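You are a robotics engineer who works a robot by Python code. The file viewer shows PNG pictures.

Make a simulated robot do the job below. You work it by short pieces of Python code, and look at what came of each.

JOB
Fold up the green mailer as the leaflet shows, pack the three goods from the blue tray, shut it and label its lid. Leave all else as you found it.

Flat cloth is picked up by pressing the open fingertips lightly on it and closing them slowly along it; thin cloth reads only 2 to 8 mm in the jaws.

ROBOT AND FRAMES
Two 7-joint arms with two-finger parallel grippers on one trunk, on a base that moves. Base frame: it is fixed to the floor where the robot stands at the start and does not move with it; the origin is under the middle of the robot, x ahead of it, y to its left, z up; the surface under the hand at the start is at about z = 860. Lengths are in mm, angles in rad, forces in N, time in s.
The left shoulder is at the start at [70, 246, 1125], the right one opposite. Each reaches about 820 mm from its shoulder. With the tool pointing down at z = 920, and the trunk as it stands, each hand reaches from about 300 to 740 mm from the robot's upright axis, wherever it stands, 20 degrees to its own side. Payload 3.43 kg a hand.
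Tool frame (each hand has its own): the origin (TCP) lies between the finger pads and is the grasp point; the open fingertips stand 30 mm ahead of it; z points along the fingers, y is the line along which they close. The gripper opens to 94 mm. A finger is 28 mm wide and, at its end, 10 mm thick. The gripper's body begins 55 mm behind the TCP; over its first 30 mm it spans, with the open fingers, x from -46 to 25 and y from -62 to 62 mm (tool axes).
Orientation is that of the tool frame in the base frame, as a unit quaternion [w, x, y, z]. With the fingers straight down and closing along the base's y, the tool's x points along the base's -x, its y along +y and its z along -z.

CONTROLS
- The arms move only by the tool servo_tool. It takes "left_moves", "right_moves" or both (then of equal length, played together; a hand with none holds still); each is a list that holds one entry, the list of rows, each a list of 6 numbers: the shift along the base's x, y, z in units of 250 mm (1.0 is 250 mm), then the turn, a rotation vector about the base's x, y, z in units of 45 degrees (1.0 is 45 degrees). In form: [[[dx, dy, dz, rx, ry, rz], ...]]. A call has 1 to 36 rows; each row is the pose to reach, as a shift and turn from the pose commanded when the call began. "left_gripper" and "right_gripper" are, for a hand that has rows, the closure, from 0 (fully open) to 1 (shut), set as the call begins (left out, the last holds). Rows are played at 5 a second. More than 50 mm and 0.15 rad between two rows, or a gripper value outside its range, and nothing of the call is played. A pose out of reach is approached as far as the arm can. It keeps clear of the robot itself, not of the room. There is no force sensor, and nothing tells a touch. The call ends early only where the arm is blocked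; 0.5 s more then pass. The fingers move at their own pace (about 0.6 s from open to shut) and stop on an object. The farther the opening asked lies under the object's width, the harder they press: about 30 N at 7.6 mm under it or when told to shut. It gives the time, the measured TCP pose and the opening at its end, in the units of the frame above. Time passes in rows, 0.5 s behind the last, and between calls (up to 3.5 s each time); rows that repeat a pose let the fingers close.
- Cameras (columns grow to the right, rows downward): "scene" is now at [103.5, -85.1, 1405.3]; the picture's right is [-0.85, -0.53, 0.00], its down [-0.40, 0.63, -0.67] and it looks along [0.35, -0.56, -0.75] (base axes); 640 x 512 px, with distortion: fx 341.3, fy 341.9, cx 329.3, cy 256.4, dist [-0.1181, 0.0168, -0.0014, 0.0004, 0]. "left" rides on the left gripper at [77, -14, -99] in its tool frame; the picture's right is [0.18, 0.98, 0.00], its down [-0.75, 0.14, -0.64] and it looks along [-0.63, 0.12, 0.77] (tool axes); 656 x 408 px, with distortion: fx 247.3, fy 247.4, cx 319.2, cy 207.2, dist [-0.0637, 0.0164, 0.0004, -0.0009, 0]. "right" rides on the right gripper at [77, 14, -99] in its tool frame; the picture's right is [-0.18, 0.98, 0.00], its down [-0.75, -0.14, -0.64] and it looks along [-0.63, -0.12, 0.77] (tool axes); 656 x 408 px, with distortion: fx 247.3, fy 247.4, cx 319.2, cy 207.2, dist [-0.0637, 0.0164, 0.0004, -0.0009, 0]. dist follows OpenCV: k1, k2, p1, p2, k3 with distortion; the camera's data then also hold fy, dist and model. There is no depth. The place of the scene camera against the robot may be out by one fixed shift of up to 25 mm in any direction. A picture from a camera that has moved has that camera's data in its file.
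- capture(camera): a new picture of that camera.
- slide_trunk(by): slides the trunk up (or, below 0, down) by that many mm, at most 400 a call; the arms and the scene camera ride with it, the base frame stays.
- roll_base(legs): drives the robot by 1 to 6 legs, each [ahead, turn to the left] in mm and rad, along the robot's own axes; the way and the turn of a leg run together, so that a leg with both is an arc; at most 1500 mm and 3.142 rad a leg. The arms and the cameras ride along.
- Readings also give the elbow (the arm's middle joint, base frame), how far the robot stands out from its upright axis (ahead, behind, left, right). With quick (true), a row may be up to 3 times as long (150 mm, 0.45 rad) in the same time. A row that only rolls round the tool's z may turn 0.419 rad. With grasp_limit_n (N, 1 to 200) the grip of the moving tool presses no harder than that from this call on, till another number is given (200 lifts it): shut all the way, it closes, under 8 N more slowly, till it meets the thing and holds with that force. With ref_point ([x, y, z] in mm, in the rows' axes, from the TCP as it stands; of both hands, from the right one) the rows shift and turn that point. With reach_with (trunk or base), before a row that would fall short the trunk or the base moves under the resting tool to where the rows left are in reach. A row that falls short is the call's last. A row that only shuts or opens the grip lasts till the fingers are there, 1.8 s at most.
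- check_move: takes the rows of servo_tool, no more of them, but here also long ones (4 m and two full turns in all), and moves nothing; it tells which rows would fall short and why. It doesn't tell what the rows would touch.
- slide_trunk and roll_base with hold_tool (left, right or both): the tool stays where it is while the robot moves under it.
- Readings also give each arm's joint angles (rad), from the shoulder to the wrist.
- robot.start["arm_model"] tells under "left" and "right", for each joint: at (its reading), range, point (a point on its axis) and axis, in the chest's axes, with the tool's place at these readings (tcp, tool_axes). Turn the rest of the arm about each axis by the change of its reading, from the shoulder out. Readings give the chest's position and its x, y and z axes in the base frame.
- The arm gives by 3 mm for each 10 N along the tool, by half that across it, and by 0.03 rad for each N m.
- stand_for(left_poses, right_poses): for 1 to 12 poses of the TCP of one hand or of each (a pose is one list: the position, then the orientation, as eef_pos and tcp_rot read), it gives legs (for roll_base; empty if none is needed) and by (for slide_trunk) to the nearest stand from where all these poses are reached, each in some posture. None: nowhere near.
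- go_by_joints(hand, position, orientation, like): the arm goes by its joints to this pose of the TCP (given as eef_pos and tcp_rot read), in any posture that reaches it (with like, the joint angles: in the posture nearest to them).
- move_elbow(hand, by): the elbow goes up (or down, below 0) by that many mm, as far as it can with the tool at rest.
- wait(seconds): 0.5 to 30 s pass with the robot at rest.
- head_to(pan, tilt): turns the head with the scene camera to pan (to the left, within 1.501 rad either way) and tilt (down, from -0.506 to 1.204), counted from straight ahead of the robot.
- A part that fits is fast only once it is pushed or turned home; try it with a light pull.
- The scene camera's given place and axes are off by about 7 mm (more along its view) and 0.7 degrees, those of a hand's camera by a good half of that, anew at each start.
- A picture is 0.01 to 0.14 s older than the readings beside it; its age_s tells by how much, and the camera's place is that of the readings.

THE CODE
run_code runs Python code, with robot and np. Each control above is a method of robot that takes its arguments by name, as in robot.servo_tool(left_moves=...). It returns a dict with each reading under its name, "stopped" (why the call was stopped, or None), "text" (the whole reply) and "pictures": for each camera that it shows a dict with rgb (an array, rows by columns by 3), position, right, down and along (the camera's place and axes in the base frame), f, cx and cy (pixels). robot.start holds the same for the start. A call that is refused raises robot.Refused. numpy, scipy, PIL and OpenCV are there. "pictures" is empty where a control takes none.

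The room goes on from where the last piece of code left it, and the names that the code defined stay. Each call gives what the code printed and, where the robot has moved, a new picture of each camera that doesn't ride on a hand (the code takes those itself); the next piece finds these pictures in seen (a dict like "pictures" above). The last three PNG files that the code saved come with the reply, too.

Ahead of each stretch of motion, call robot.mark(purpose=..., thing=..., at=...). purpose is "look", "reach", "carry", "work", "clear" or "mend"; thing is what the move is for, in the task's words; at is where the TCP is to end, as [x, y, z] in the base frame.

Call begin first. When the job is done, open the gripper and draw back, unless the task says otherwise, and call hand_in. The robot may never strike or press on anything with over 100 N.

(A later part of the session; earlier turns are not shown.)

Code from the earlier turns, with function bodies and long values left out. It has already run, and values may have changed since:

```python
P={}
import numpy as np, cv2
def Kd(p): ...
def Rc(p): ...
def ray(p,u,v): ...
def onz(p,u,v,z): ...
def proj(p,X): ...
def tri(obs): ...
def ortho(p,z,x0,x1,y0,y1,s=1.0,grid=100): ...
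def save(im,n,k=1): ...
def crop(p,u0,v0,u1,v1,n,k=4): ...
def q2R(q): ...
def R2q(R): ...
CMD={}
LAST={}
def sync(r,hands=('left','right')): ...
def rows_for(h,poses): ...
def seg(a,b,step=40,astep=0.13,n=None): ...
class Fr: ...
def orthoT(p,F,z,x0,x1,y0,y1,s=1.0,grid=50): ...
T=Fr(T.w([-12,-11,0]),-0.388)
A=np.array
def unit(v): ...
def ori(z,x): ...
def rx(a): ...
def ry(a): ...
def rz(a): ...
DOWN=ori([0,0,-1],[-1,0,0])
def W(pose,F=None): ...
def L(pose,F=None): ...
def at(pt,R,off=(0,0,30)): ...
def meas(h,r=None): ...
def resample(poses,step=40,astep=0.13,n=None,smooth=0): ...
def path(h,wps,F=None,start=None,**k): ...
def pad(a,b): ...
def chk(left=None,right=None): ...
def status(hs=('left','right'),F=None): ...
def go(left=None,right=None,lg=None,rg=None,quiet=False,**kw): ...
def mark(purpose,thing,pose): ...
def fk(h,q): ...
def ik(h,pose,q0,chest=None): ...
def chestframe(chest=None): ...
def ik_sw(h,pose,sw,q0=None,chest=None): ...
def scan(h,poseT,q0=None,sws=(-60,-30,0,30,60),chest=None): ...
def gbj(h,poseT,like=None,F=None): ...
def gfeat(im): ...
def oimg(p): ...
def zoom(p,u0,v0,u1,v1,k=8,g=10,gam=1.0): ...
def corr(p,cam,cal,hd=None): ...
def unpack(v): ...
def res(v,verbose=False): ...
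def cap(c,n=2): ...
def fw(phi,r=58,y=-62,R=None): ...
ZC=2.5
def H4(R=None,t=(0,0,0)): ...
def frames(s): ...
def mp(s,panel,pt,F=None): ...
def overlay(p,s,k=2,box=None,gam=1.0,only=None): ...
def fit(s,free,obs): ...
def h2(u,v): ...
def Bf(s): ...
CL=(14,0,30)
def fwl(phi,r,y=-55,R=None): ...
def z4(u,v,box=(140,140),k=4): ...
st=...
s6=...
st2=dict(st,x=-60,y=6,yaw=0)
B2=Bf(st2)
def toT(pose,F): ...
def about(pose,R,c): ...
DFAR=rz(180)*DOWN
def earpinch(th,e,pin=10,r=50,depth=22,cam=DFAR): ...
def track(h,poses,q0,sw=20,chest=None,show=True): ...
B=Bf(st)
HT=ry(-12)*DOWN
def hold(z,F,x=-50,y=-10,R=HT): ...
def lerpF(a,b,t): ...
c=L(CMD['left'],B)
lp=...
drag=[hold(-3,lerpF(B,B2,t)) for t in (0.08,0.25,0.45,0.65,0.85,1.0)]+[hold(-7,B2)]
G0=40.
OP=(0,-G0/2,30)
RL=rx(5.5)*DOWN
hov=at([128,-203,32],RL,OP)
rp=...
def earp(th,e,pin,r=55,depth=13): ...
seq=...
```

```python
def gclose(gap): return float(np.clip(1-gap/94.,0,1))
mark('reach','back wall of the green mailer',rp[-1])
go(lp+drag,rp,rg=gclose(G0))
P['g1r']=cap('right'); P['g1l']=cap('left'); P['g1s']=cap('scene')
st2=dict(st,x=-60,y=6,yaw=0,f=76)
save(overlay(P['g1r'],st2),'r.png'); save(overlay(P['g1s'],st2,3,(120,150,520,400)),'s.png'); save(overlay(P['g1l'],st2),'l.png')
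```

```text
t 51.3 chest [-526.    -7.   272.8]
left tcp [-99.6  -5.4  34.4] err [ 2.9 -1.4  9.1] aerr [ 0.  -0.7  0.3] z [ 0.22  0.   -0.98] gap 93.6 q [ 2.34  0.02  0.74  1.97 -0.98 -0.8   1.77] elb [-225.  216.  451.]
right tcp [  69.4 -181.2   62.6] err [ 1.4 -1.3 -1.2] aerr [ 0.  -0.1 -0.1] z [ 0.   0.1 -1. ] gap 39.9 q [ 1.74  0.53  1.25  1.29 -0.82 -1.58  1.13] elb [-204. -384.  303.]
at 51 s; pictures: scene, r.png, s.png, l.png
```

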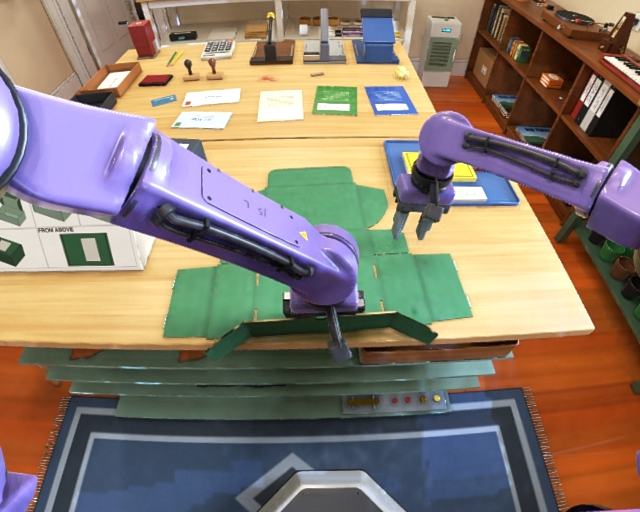

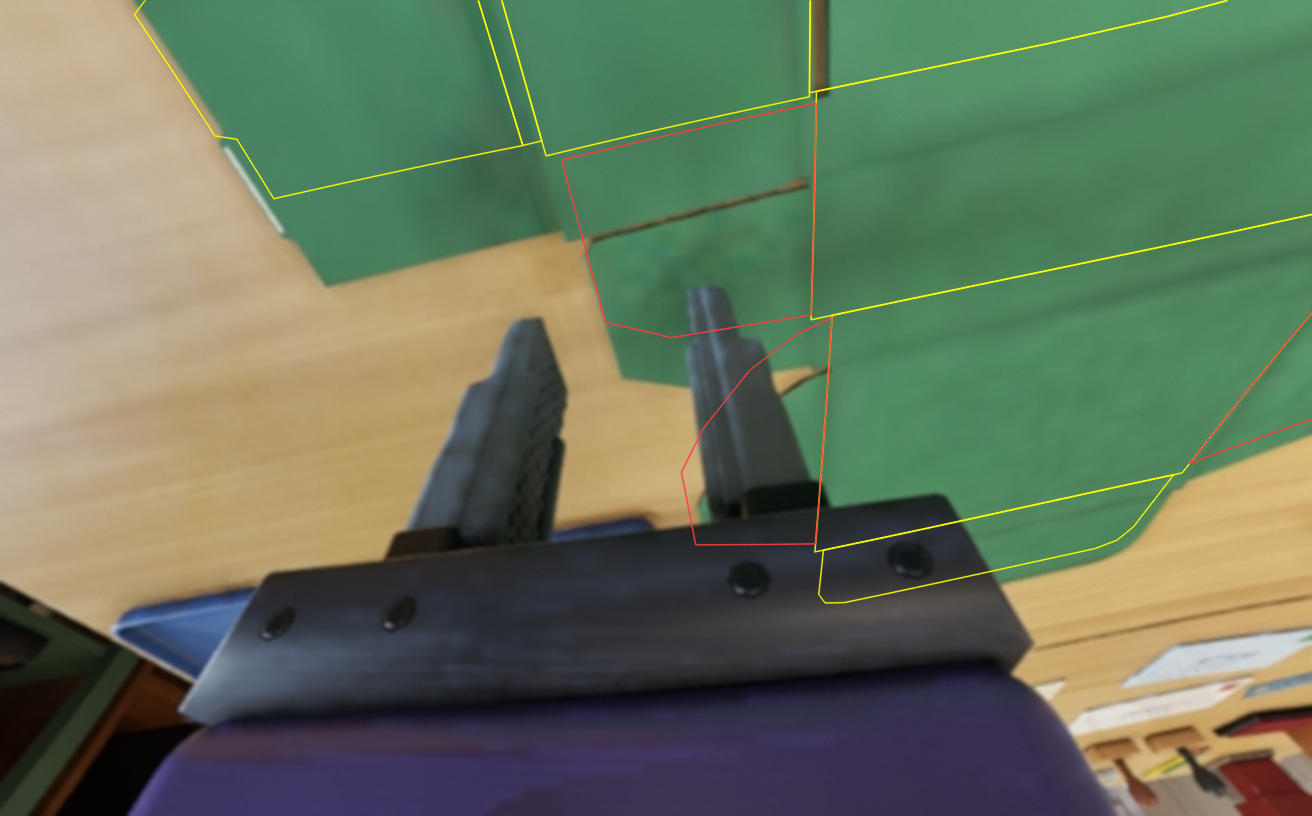

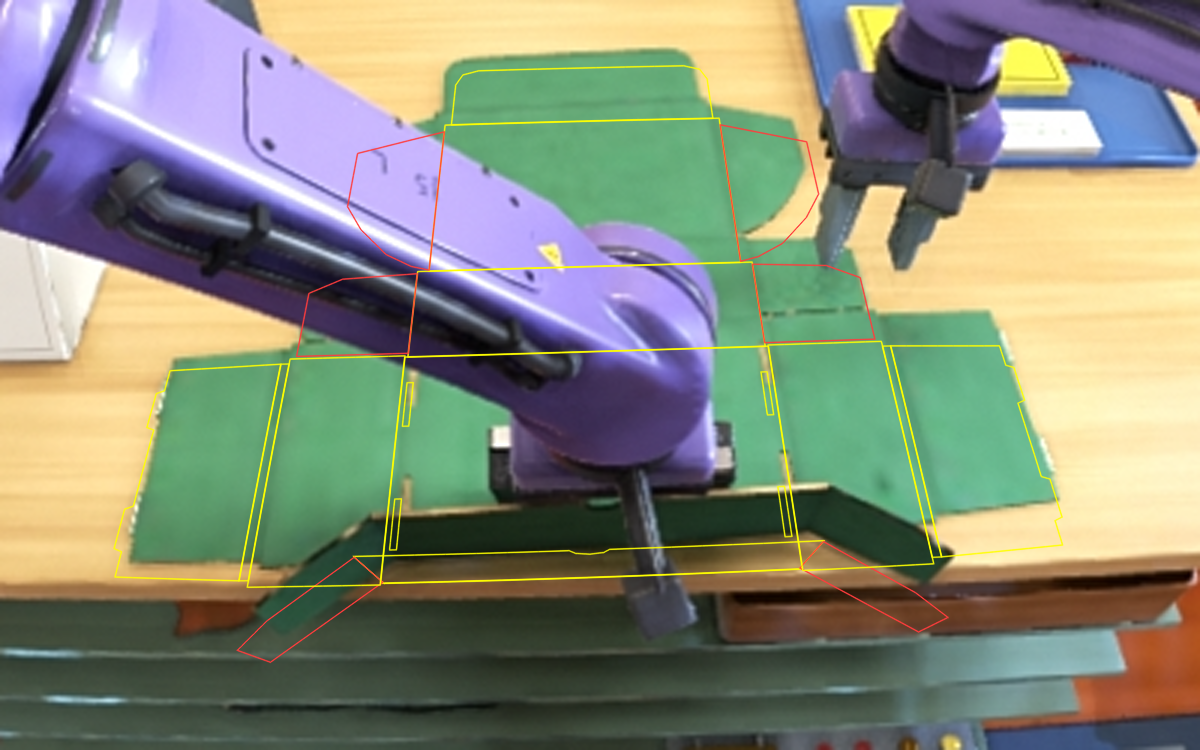

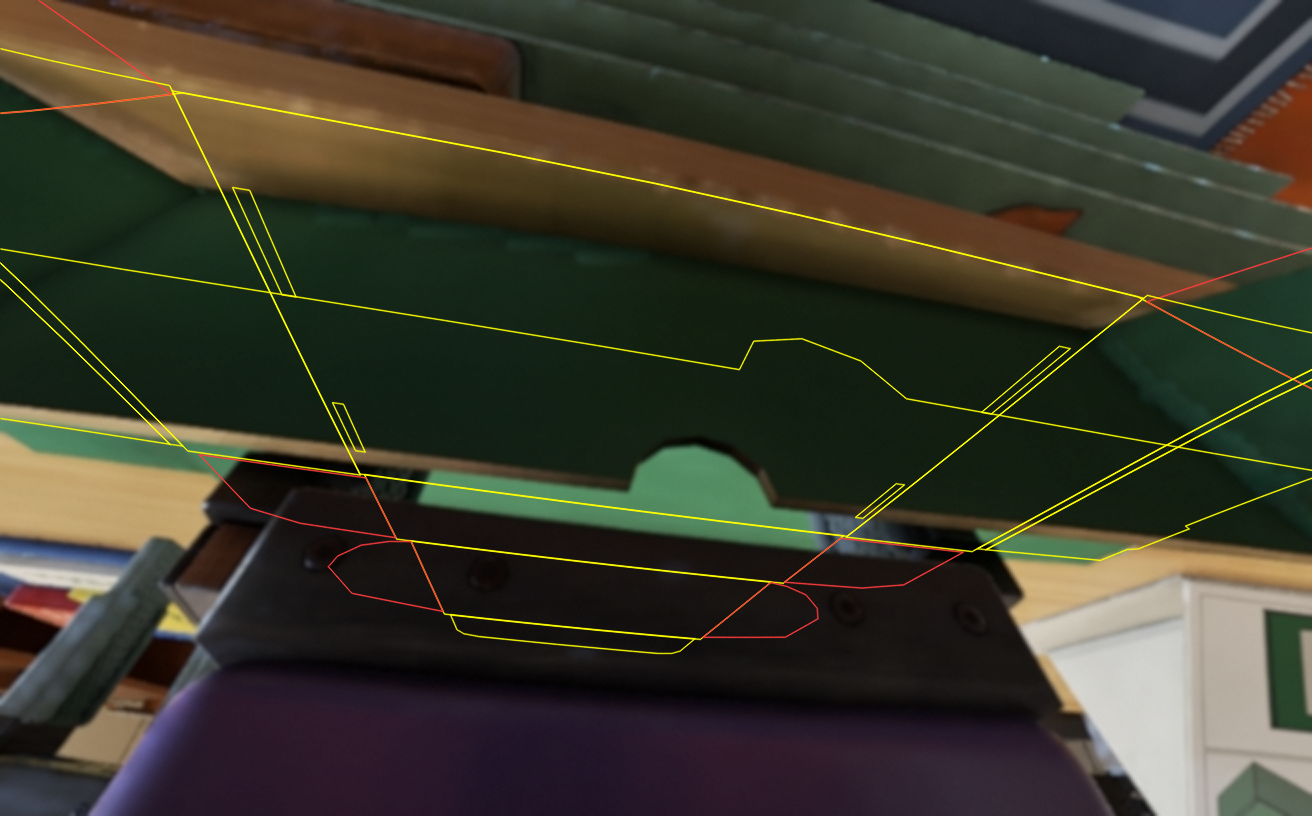

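```python
def z3(u,v): return z4(u,v,(120,150),3)
st=fit(dict(st2,x=-38,yaw=2),['x','y','yaw','f'],[(P['g1r'],'base',(58.5,-113.7,1),h2(823,96)),(P['g1r'],'ebr',(57,-74,1),h2(621,378)),(P['g1r'],'sr',(80,-76,1),h2(566,243)),(P['g1r'],'ir',(73,-74,1),h2(327,286)),(P['g1r'],'base',(80.5,-118,1),h2(808,184)),
 (P['g1l'],'f',(-74,-11),h2(628,497)),(P['g1l'],'f',(-74,11),h2(772,511)),(P['g1s'],'il',(-73,74,1),z3(131,560)),(P['g1s'],'il',(73,74,1),z3(174,359)),(P['g1s'],'ir',(-73,-74,1),z3(1057,501)),(P['g1s'],'f',(-74,117),z3(371,517)),(P['g1s'],'f',(-74,-117),z3(829,486))])
B=Bf(st); m=L(meas('left'),B); print(m[0]+m[1].apply(CL), m[0]+m[1].apply([25,0,-55]), B.l(T.w(mp(st,'f',(-74,0)))))
save(overlay(P['g1r'],st),'r.png'); save(orthoT(P['g1r'],B,3.4,40,180,-290,-80,5,grid=10),'o.png')
```

```text
{'x': -41.0, 'y': 2.7, 'yaw': 1.8, 'f': 82.5} res [ 0.4  1.2  0.9  0.5  0.8 -0.7 -1.8  0.3  1.1 -1.1 -0.3 -1.1 -0.5 -0.1
 -1.1 -0.2  0.1 -0.7  0.5  0.1 -0.5 -1.7 -0.8 -0.7]
[-65.87361297  -5.99891258   2.0508901 ] [-95.34114274  -5.23253323  82.5311818 ] [-8.87199656e+01  2.35595280e-14  7.58588595e+01]
at 51 s; pictures: r.png, o.png
```

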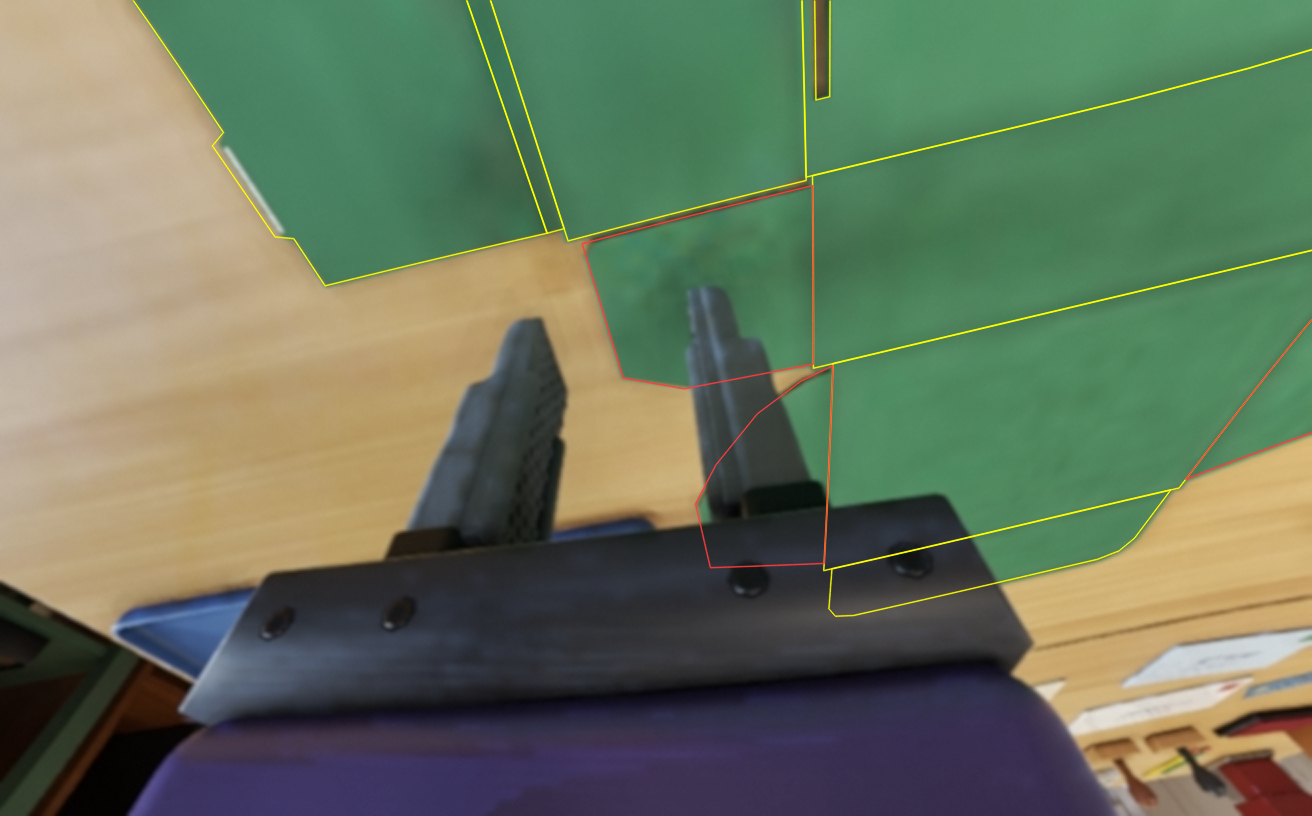

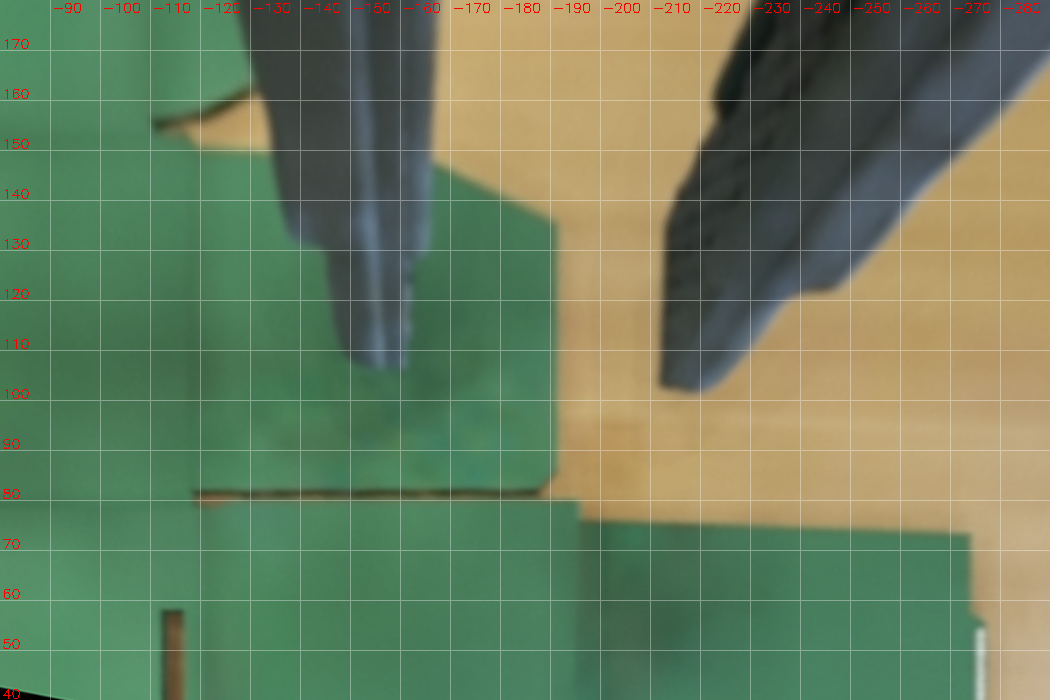

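```python
c=L(CMD['left'],B); cp=c[0]+c[1].apply(CL); print(cp)
lp=[W(at(p,HT,CL),B) for p in ([-65,-6,3],[-60,-6,10],[-45,-8,10],[-40,-8,4],[-40,-8,-2],[-40,-8,-7])]
rp=path('right',[at([124,-199,14],RL,OP),at([126,-198,0.5],RL,OP)],B,n=6)
mark('reach','back wall of the green mailer',rp[-1])
go(lp,rp)
P['g2r']=cap('right'); P['g2s']=cap('scene')
m=L(meas('right'),B); print(m[0]+m[1].apply(OP))
save(overlay(P['g2r'],st,4,(180,60,500,260)),'r.png')
```

```text
[-69.17924188  -4.46155513  -7.        ]
STOPPED: stopped in row 2 (left hand): the arm was blocked; the commanded pose is now the measured one ['stopped in row 2 (left hand): the arm was blocked; the commanded pose is now the measured one']
t 52.1 chest [-526.2   -7.1  272.3]
left tcp [-100.4   -5.1   34.2] err [0. 0. 0.] aerr [0. 0. 0.] z [ 0.22  0.   -0.98] gap 93.8 q [ 2.34  0.01  0.74  1.98 -0.98 -0.8   1.77] elb [-228.  219.  451.]
right tcp [  69.5 -181.3   62.6] err [0. 0. 0.] aerr [0. 0. 0.] z [ 0.   0.1 -1. ] gap 39.9 q [ 1.74  0.53  1.24  1.29 -0.82 -1.57  1.13] elb [-207. -383.  301.]
[ 104.10331032 -204.42084573   30.81244246]
at 52 s; pictures: scene, r.png
```

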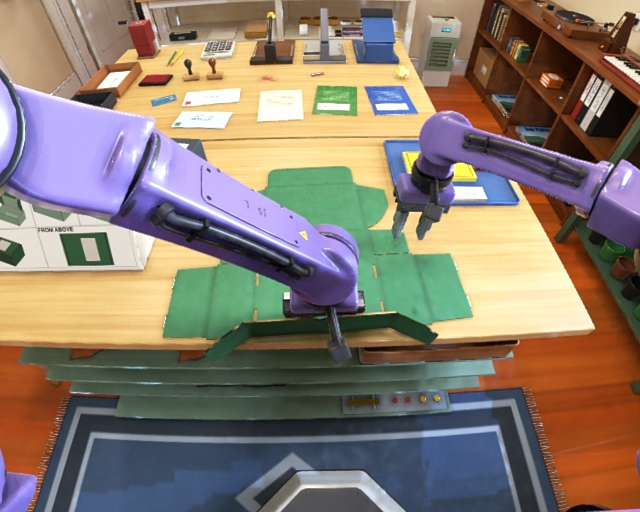

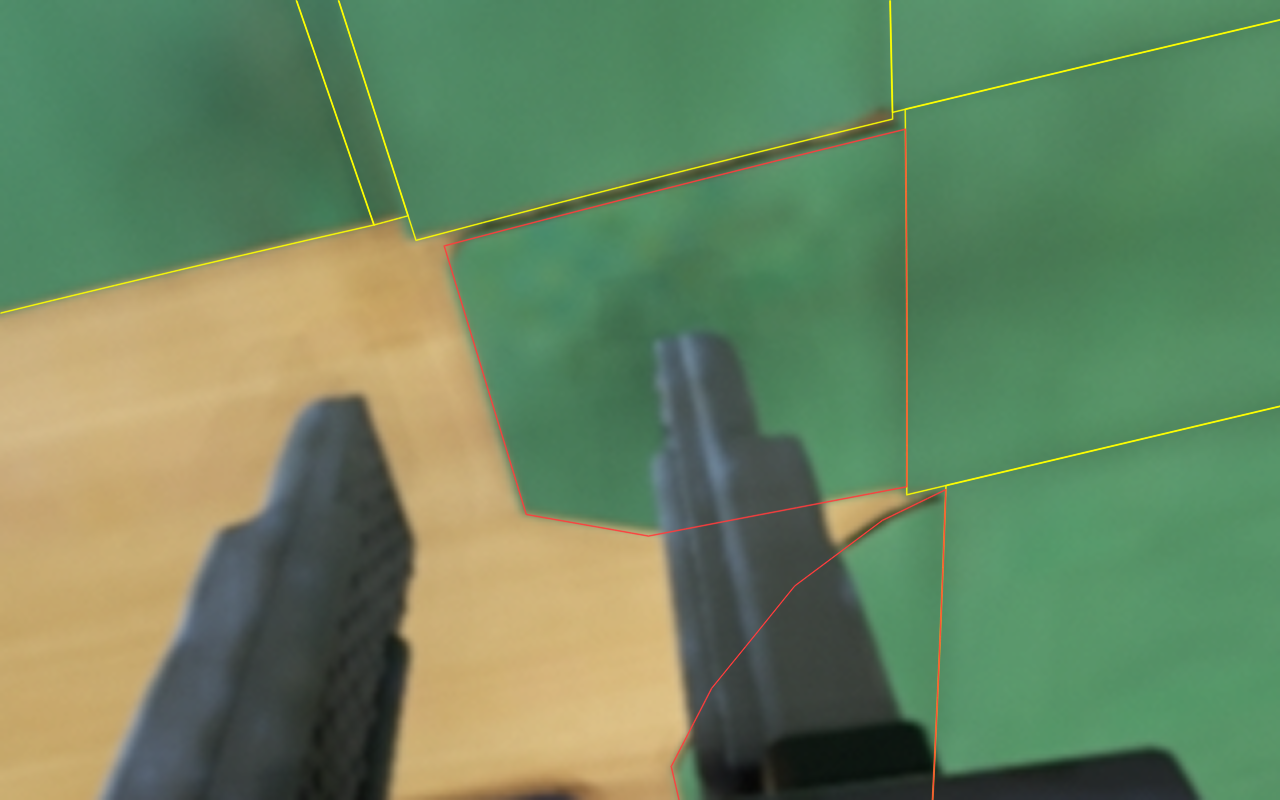

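```python
c=L(CMD['left'],B); cp=c[0]+c[1].apply(CL); print(cp)
lp=[W(at(p,HT,CL),B) for p in ([-64,-6,10],[-54,-7,12],[-43,-8,10],[-40,-8,4],[-40,-8,-2],[-40,-8,-7])]
rp=path('right',[at([124,-199,14],RL,OP),at([126,-198,0.5],RL,OP)],B,n=6)
mark('reach','back wall of the green mailer',rp[-1])
go(lp,rp)
P['g2r']=cap('right'); P['g2s']=cap('scene')
m=L(meas('right'),B); print(m[0]+m[1].apply(OP))
save(overlay(P['g2r'],st,4,(180,60,500,260)),'r.png')
```

```text
[-66.64509528  -5.64562084   1.8508901 ]
t 53.8 chest [-527.6   -4.9  273.4]
left tcp [-70.5  -7.2  33.9] err [ 2.8 -0.8  8.6] aerr [-0.  -0.  -0.2] z [ 0.21  0.01 -0.98] gap 93.9 q [ 2.27  0.03  0.74  1.86 -0.92 -0.85  1.7 ] elb [-211.  216.  438.]
right tcp [  88.8 -173.2   32.3] err [-2.  1.  0.] aerr [-0.  -0.1 -0. ] z [-0.   0.1 -1. ] gap 39.9 q [ 1.66  0.43  1.24  1.12 -0.83 -1.54  1.02] elb [-190. -360.  282.]
[ 124.10488451 -196.98027665    0.52547674]
at 54 s; pictures: scene, r.png
```

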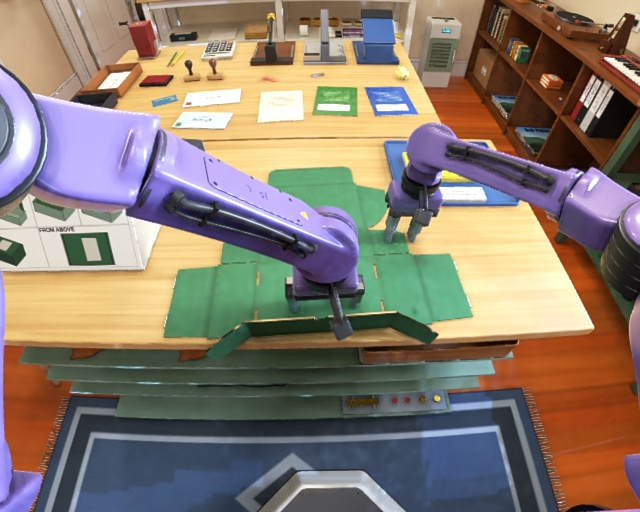

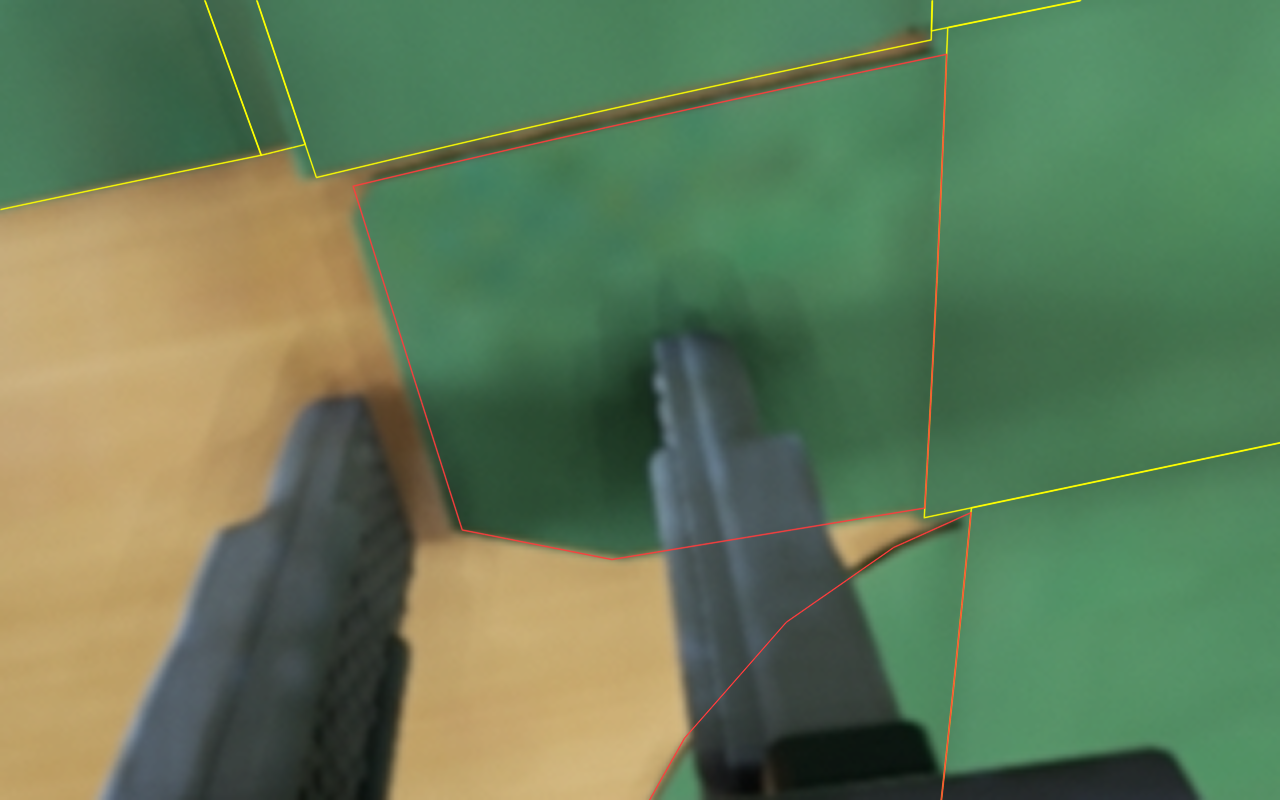

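```python
sc=[(-195,-1.5,5.5),(-191,-1,5.5),(-190,1.5,9),(-189.5,5.5,16),(-189,10,24),(-188,14,32),(-186,18,40),(-183,21,48)]
rp=[W(at([127,y,z],rx(a)*DOWN,OP),B) for y,z,a in sc]
mark('work','back wall of the green mailer',rp[-1])
go(right=rp)
P['g3r']=cap('right'); P['g3s']=cap('scene')
m=L(meas('right'),B); print(m[0]+m[1].apply(OP))
save(overlay(P['g3r'],dict(st,ebr=18),3,(130,20,560,280)),'r.png'); save(overlay(P['g3s'],dict(st,ebr=18),3,(120,150,520,400)),'s.png')
```

```text
t 56.6 chest [-527.5   -6.3  274. ]
left tcp [-70.3  -7.3  33.9] err [ 2.9 -0.9  8.6] aerr [-0.1  0.1 -0.2] z [ 0.21  0.   -0.98] gap 93.9 q [ 2.27  0.03  0.74  1.86 -0.92 -0.85  1.7 ] elb [-211.  216.  438.]
right tcp [  89.8 -186.5   57.1] err [-2.3 -1.4  1.2] aerr [-0.2 -0.1  0.4] z [-0.03  0.74 -0.67] gap 39.9 q [ 1.39  0.65  1.6   1.03 -0.39 -1.48  0.54] elb [-221. -411.  226.]
[ 124.65369405 -184.4605929    22.13786006]
at 57 s; pictures: scene, r.png, s.png
```

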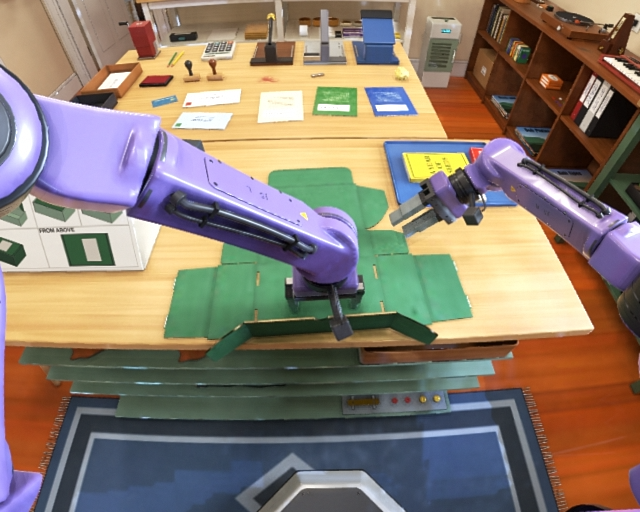

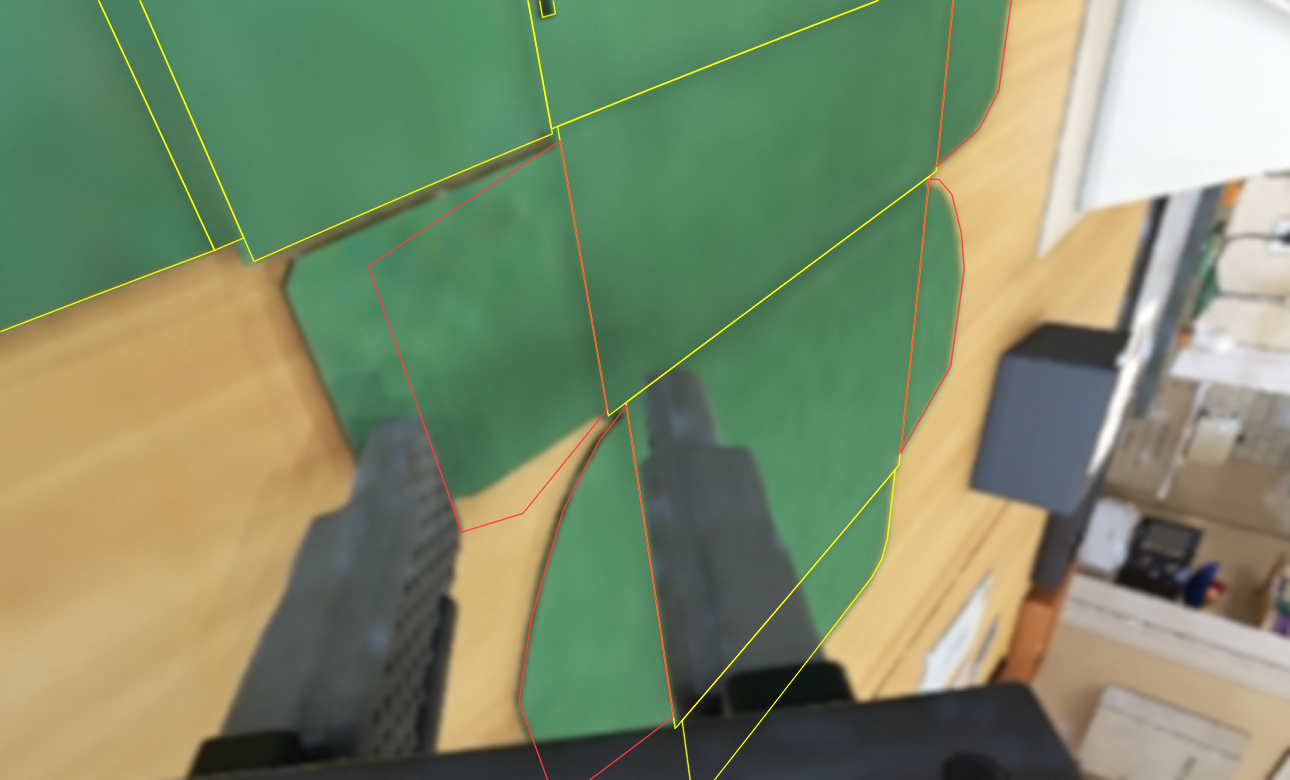

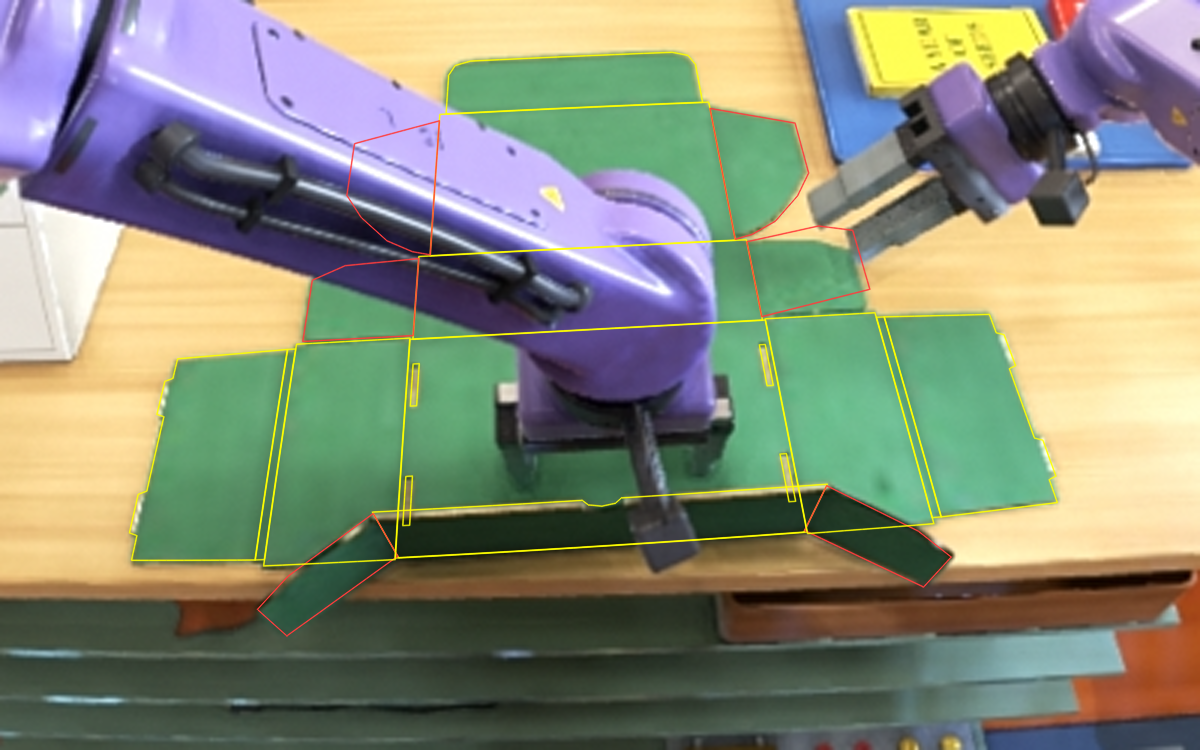

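```python
def zk(u,v,box,k): return z4(u,v,box[:2],k)
s=fit(st,['ebr'],[(P['g3r'],'ebr',(7,-74,1),zk(287,289,(130,20),3)),(P['g3r'],'ebr',(69,-52,1),zk(470,496,(130,20),3))])
save(overlay(P['g3r'],st,5,(180,50,400,220)),'r.png')
for nm in ('g2r',):
    p=P[nm]
    for uv in [(271.5,159),(283,194)]:
        print([B.l(onz(p,*uv,860+z)).round(1) for z in (1,3.4)])
```

```text
{'ebr': -1.0} res [-0.1 -1.1 -0.1  1.2]
[array([ 111.2, -198.4,    1. ]), array([ 110. , -197.9,    3.4])]
[array([ 136.6, -199. ,    1. ]), array([ 134.9, -198.5,    3.4])]
at 57 s; pictures: r.png
```

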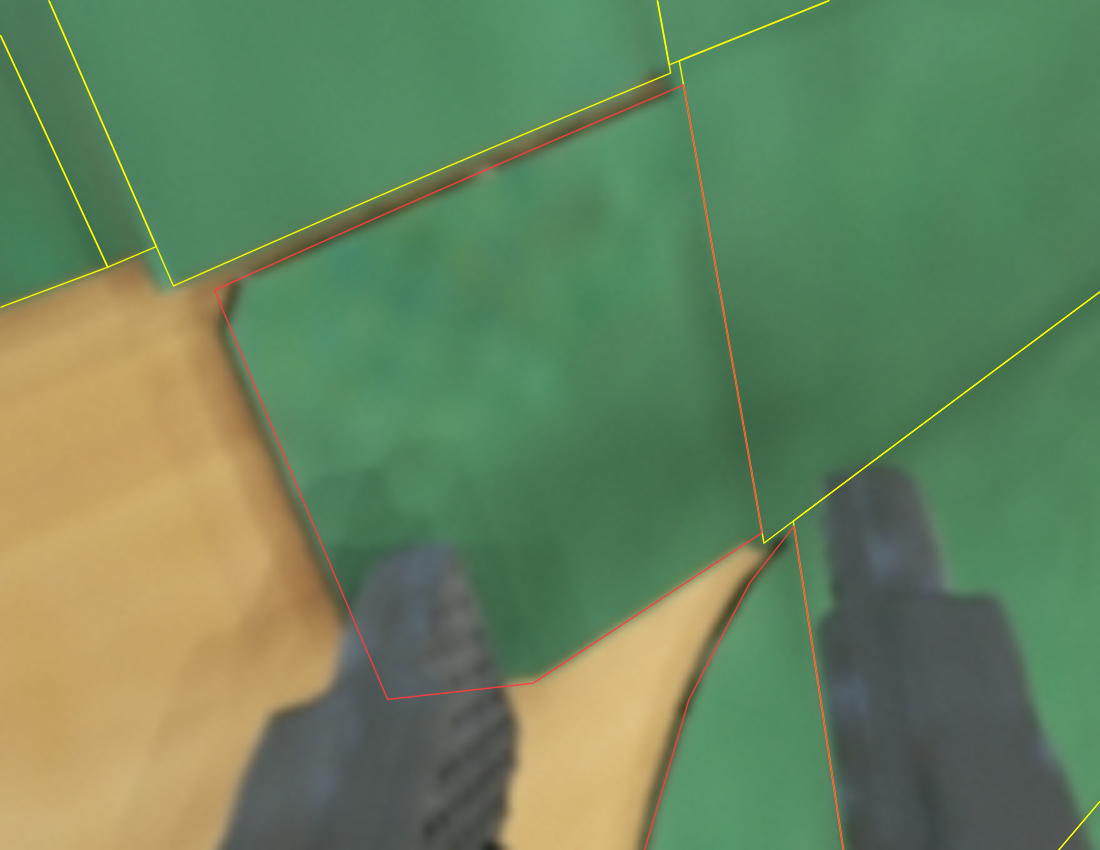

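```python
rp=path('right',[at([128,-195,16],rx(25)*DOWN,OP),at([128,-198,6],RL,OP)],B,step=20)+[W(at([128,y,z],RL,OP),B) for y,z in [(-197,0.5),(-194,-0.8),(-190,-0.8),(-187.5,-0.8)]]
mark('mend','back wall of the green mailer',rp[-1])
go(right=rp)
P['g4r']=cap('right')
m=L(meas('right'),B); print(m[0]+m[1].apply(OP))
save(overlay(P['g4r'],st,6,(220,80,420,220)),'r.png'); save(zoom(P['g4r'],240,130,340,220,10,g=0,gam=0.7),'a.png')
```

```text
t 59.0 chest [-528.    -5.4  275.6]
left tcp [-70.4  -7.3  33.9] err [ 2.8 -0.9  8.6] aerr [-0.  -0.  -0.2] z [ 0.21  0.01 -0.98] gap 93.9 q [ 2.27  0.02  0.74  1.86 -0.92 -0.85  1.7 ] elb [-210.  219.  439.]
right tcp [  91.2 -166.9   32.7] err [-1.2 -3.3  1.7] aerr [-0.8 -0.2  0.1] z [ 0.    0.08 -1.  ] gap 40.9 q [ 1.64  0.4   1.26  1.1  -0.85 -1.56  1.03] elb [-186. -352.  282.]
[ 126.82201098 -191.21966224    1.16308009]
at 59 s; pictures: scene, r.png, a.png
```

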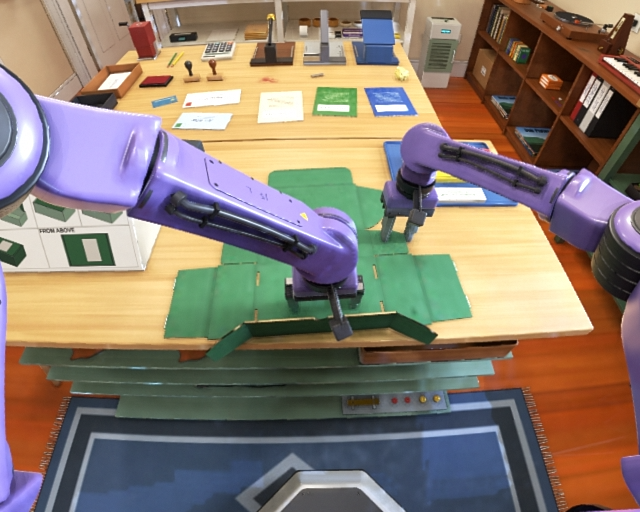

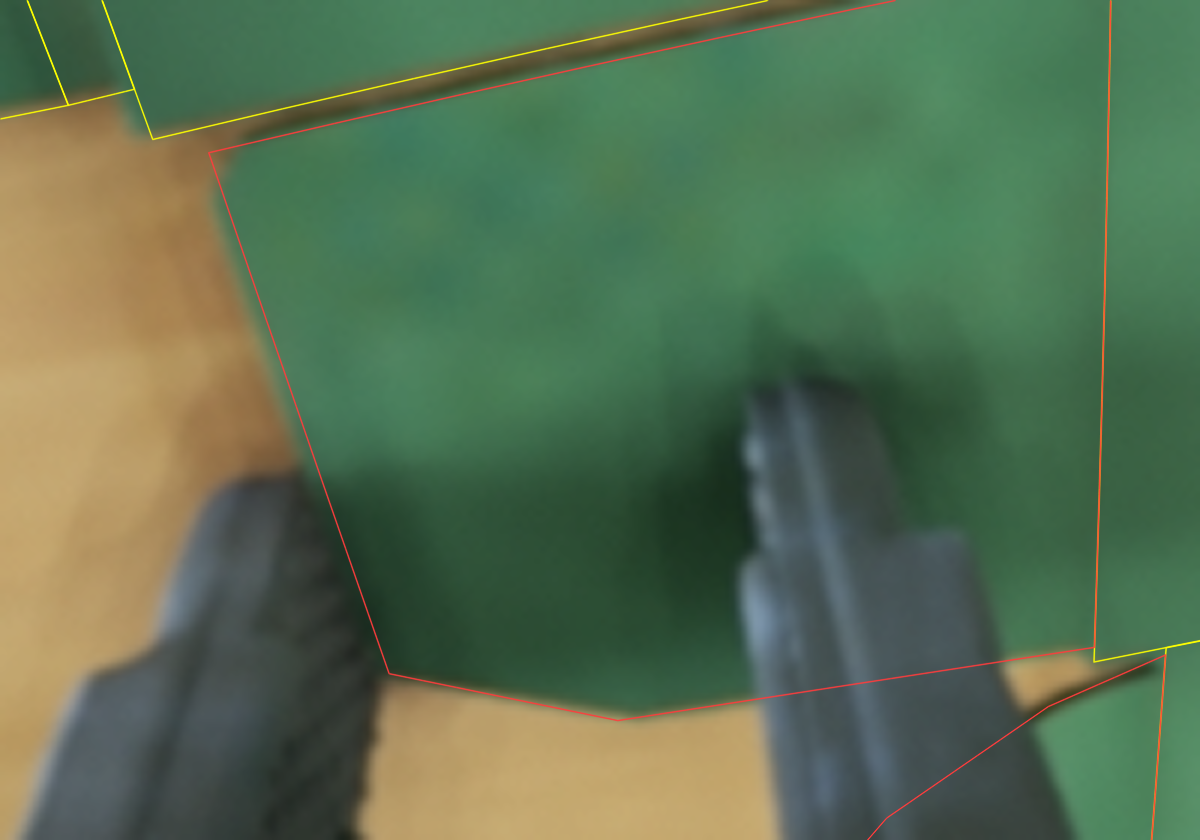

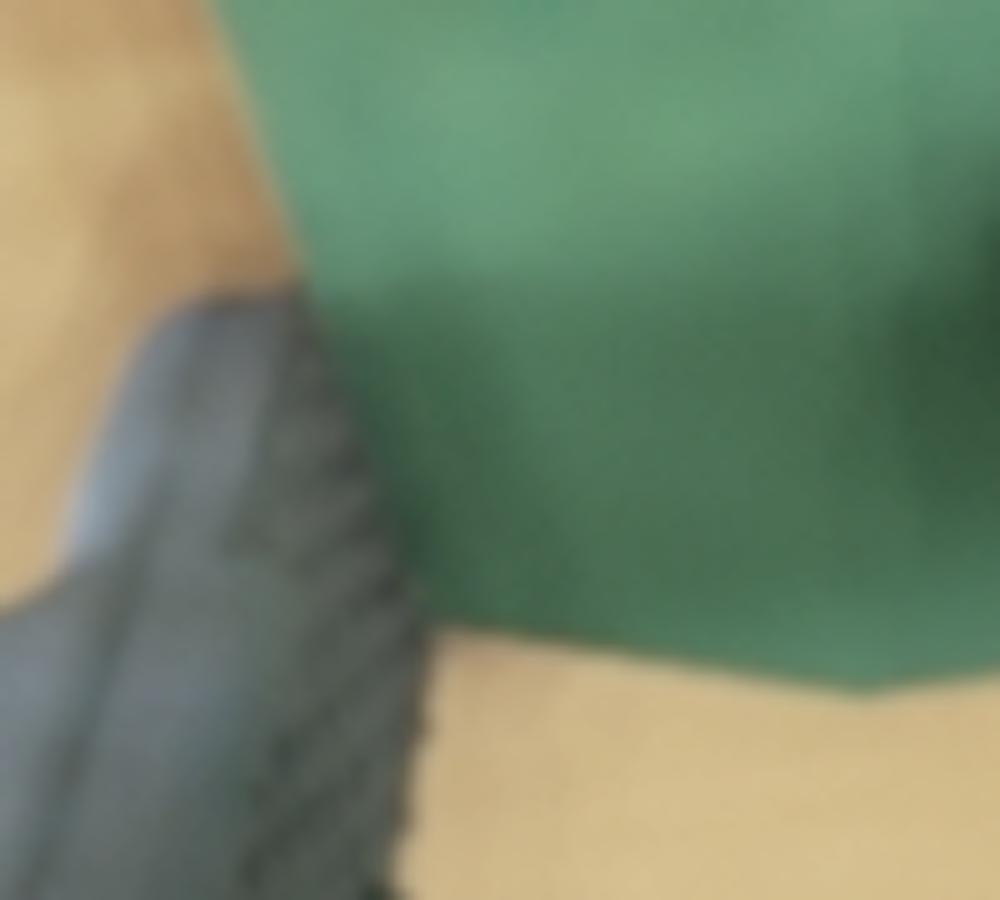

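```python
sc=[(-187.5,3,5.5),(-187.3,7,9),(-186.8,12,15),(-186,17,23),(-184.5,21,31),(-182.5,23,39),(-179,24,47)]
rp=[W(at([128,y,z],rx(a)*DOWN,OP),B) for y,z,a in sc]
mark('work','back wall of the green mailer',rp[-1])
go(right=rp)
P['g5r']=cap('right'); P['g5s']=cap('scene')
m=L(meas('right'),B); print(m[0]+m[1].apply(OP))
save(overlay(P['g5r'],dict(st,ebr=22),3,(130,20,560,280)),'r.png')
```

```text
t 60.9 chest [-527.5   -7.3  270.5]
left tcp [-70.5  -7.   33.9] err [ 2.7 -0.7  8.6] aerr [0.  0.1 0.2] z [ 0.21  0.01 -0.98] gap 93.9 q [ 2.28  0.04  0.74  1.86 -0.91 -0.86  1.7 ] elb [-215.  222.  435.]
right tcp [  92.9 -185.6   59.5] err [-0.1 -5.1  0.4] aerr [-1.2 -0.   0.3] z [-0.03  0.72 -0.7 ] gap 41.2 q [ 1.44  0.64  1.55  1.03 -0.38 -1.48  0.56] elb [-219. -410.  233.]
[ 127.73104373 -184.88305416   24.24500517]
at 61 s; pictures: scene, r.png
```

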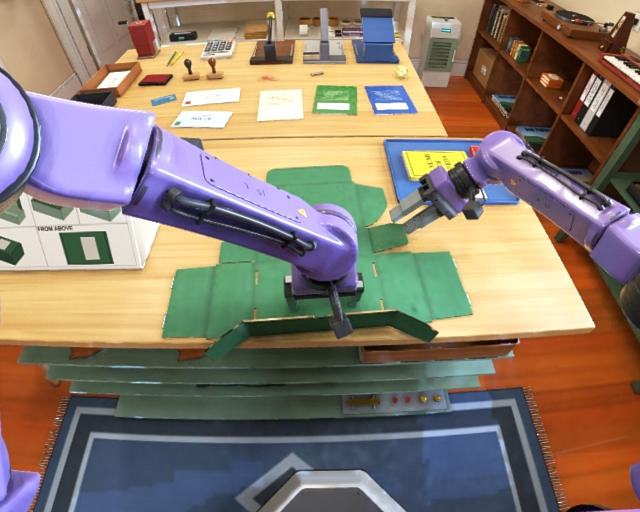

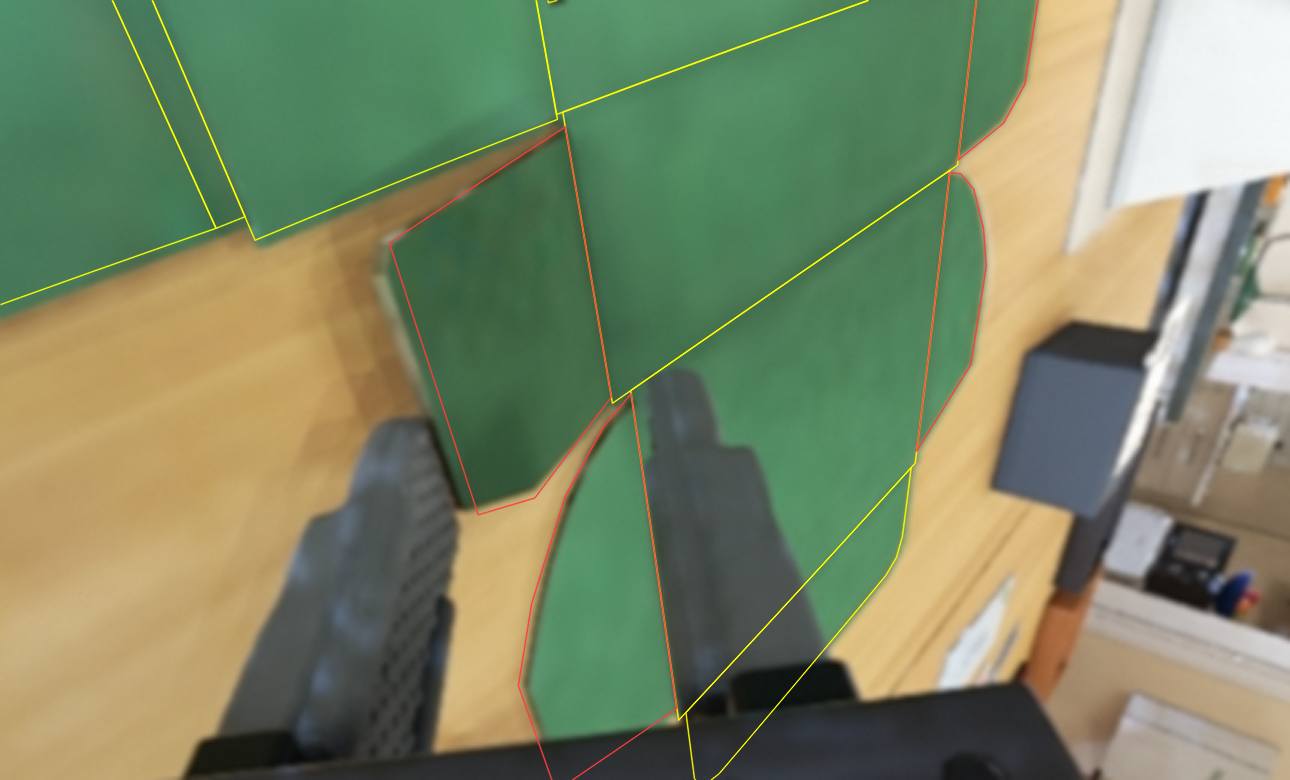

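```python
def earc(e,rad,tilt,x=128,y0=-116): return W(at([x,y0-rad*np.cos(np.radians(e)),ZC+rad*np.sin(np.radians(e))],rx(tilt)*DOWN,OP),B)
rp=[earc(*a) for a in [(25,69.5,54),(33,69.5,61),(41,69.5,67),(49,69.5,72),(56,69,75),(62,68,75),(66,66,75)]]
mark('work','back wall of the green mailer',rp[-1])
go(right=rp)
P['g6r']=cap('right'); P['g6s']=cap('scene')
m=L(meas('right'),B); print(m[0]+m[1].apply(OP))
save(overlay(P['g6r'],dict(st,ebr=64),3,(130,20,560,280)),'r.png')
```

```text
t 62.8 chest [-526.8   -5.1  270.3]
left tcp [-70.6  -6.9  33.9] err [ 2.7 -0.6  8.6] aerr [0.  0.1 0.2] z [ 0.21  0.01 -0.98] gap 93.9 q [ 2.28  0.03  0.74  1.86 -0.91 -0.86  1.7 ] elb [-213.  218.  437.]
right tcp [  89.9 -159.9   90.2] err [-2.3 -0.1  0.3] aerr [-0.3 -0.2  0.4] z [-0.04  0.96 -0.26] gap 40.0 q [ 1.24  0.61  1.78  0.93 -0.01 -1.55  0.37] elb [-226. -406.  190.]
[ 125.60345494 -143.0062453    62.98787176]
at 63 s; pictures: scene, r.png
```

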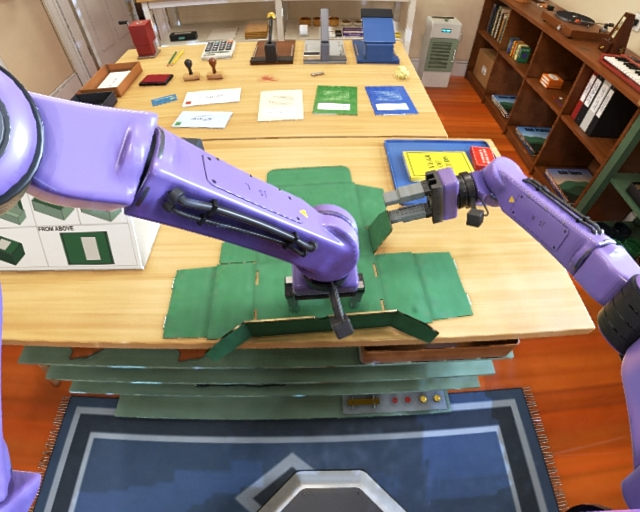

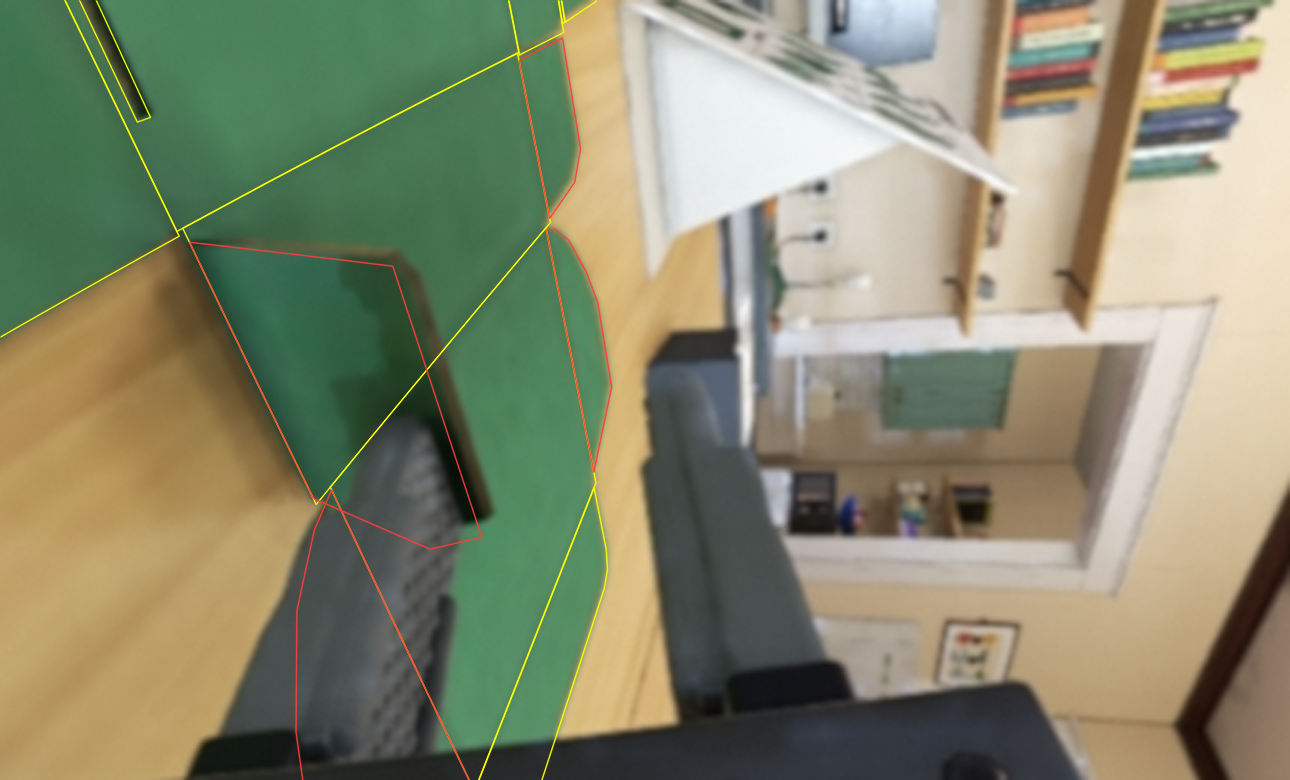

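```python
rp=[earc(*a) for a in [(58,61,73),(48,54,70),(39,45,67),(32,34,65),(25,24,65)]]
arc=[earp(*a) for a in [(24,25,2),(36,21,10),(50,16,19)]]
rp2=path('right',arc,B,start=rp[-1],step=14,astep=0.13)
full=path('right',[earp(*a) for a in [(65,11,24),(80,7,28),(96,3,30),(111,0,30)]],B,start=rp2[-1],step=14,astep=0.14)
print(len(rp2),len(full)); chk(right=rp+rp2+full)
print([round(L(s,B)[0][2]+L(s,B)[1].apply([103,14,-110])[2]) for s in rp2+full])
print([(L(s,B)[0]+L(s,B)[1].apply([14,-17,30])).round() for s in rp2[:4]])
```

```text
7 8
every row is in reach
[89, 75, 60, 53, 49, 46, 45, 42, 39, 38, 38, 36, 36, 33, 31]
[array([ 116., -136.,   13.]), array([ 118., -136.,   12.]), array([ 120., -136.,   11.]), array([ 119., -137.,   14.])]
at 63 s; pictures: scene
```

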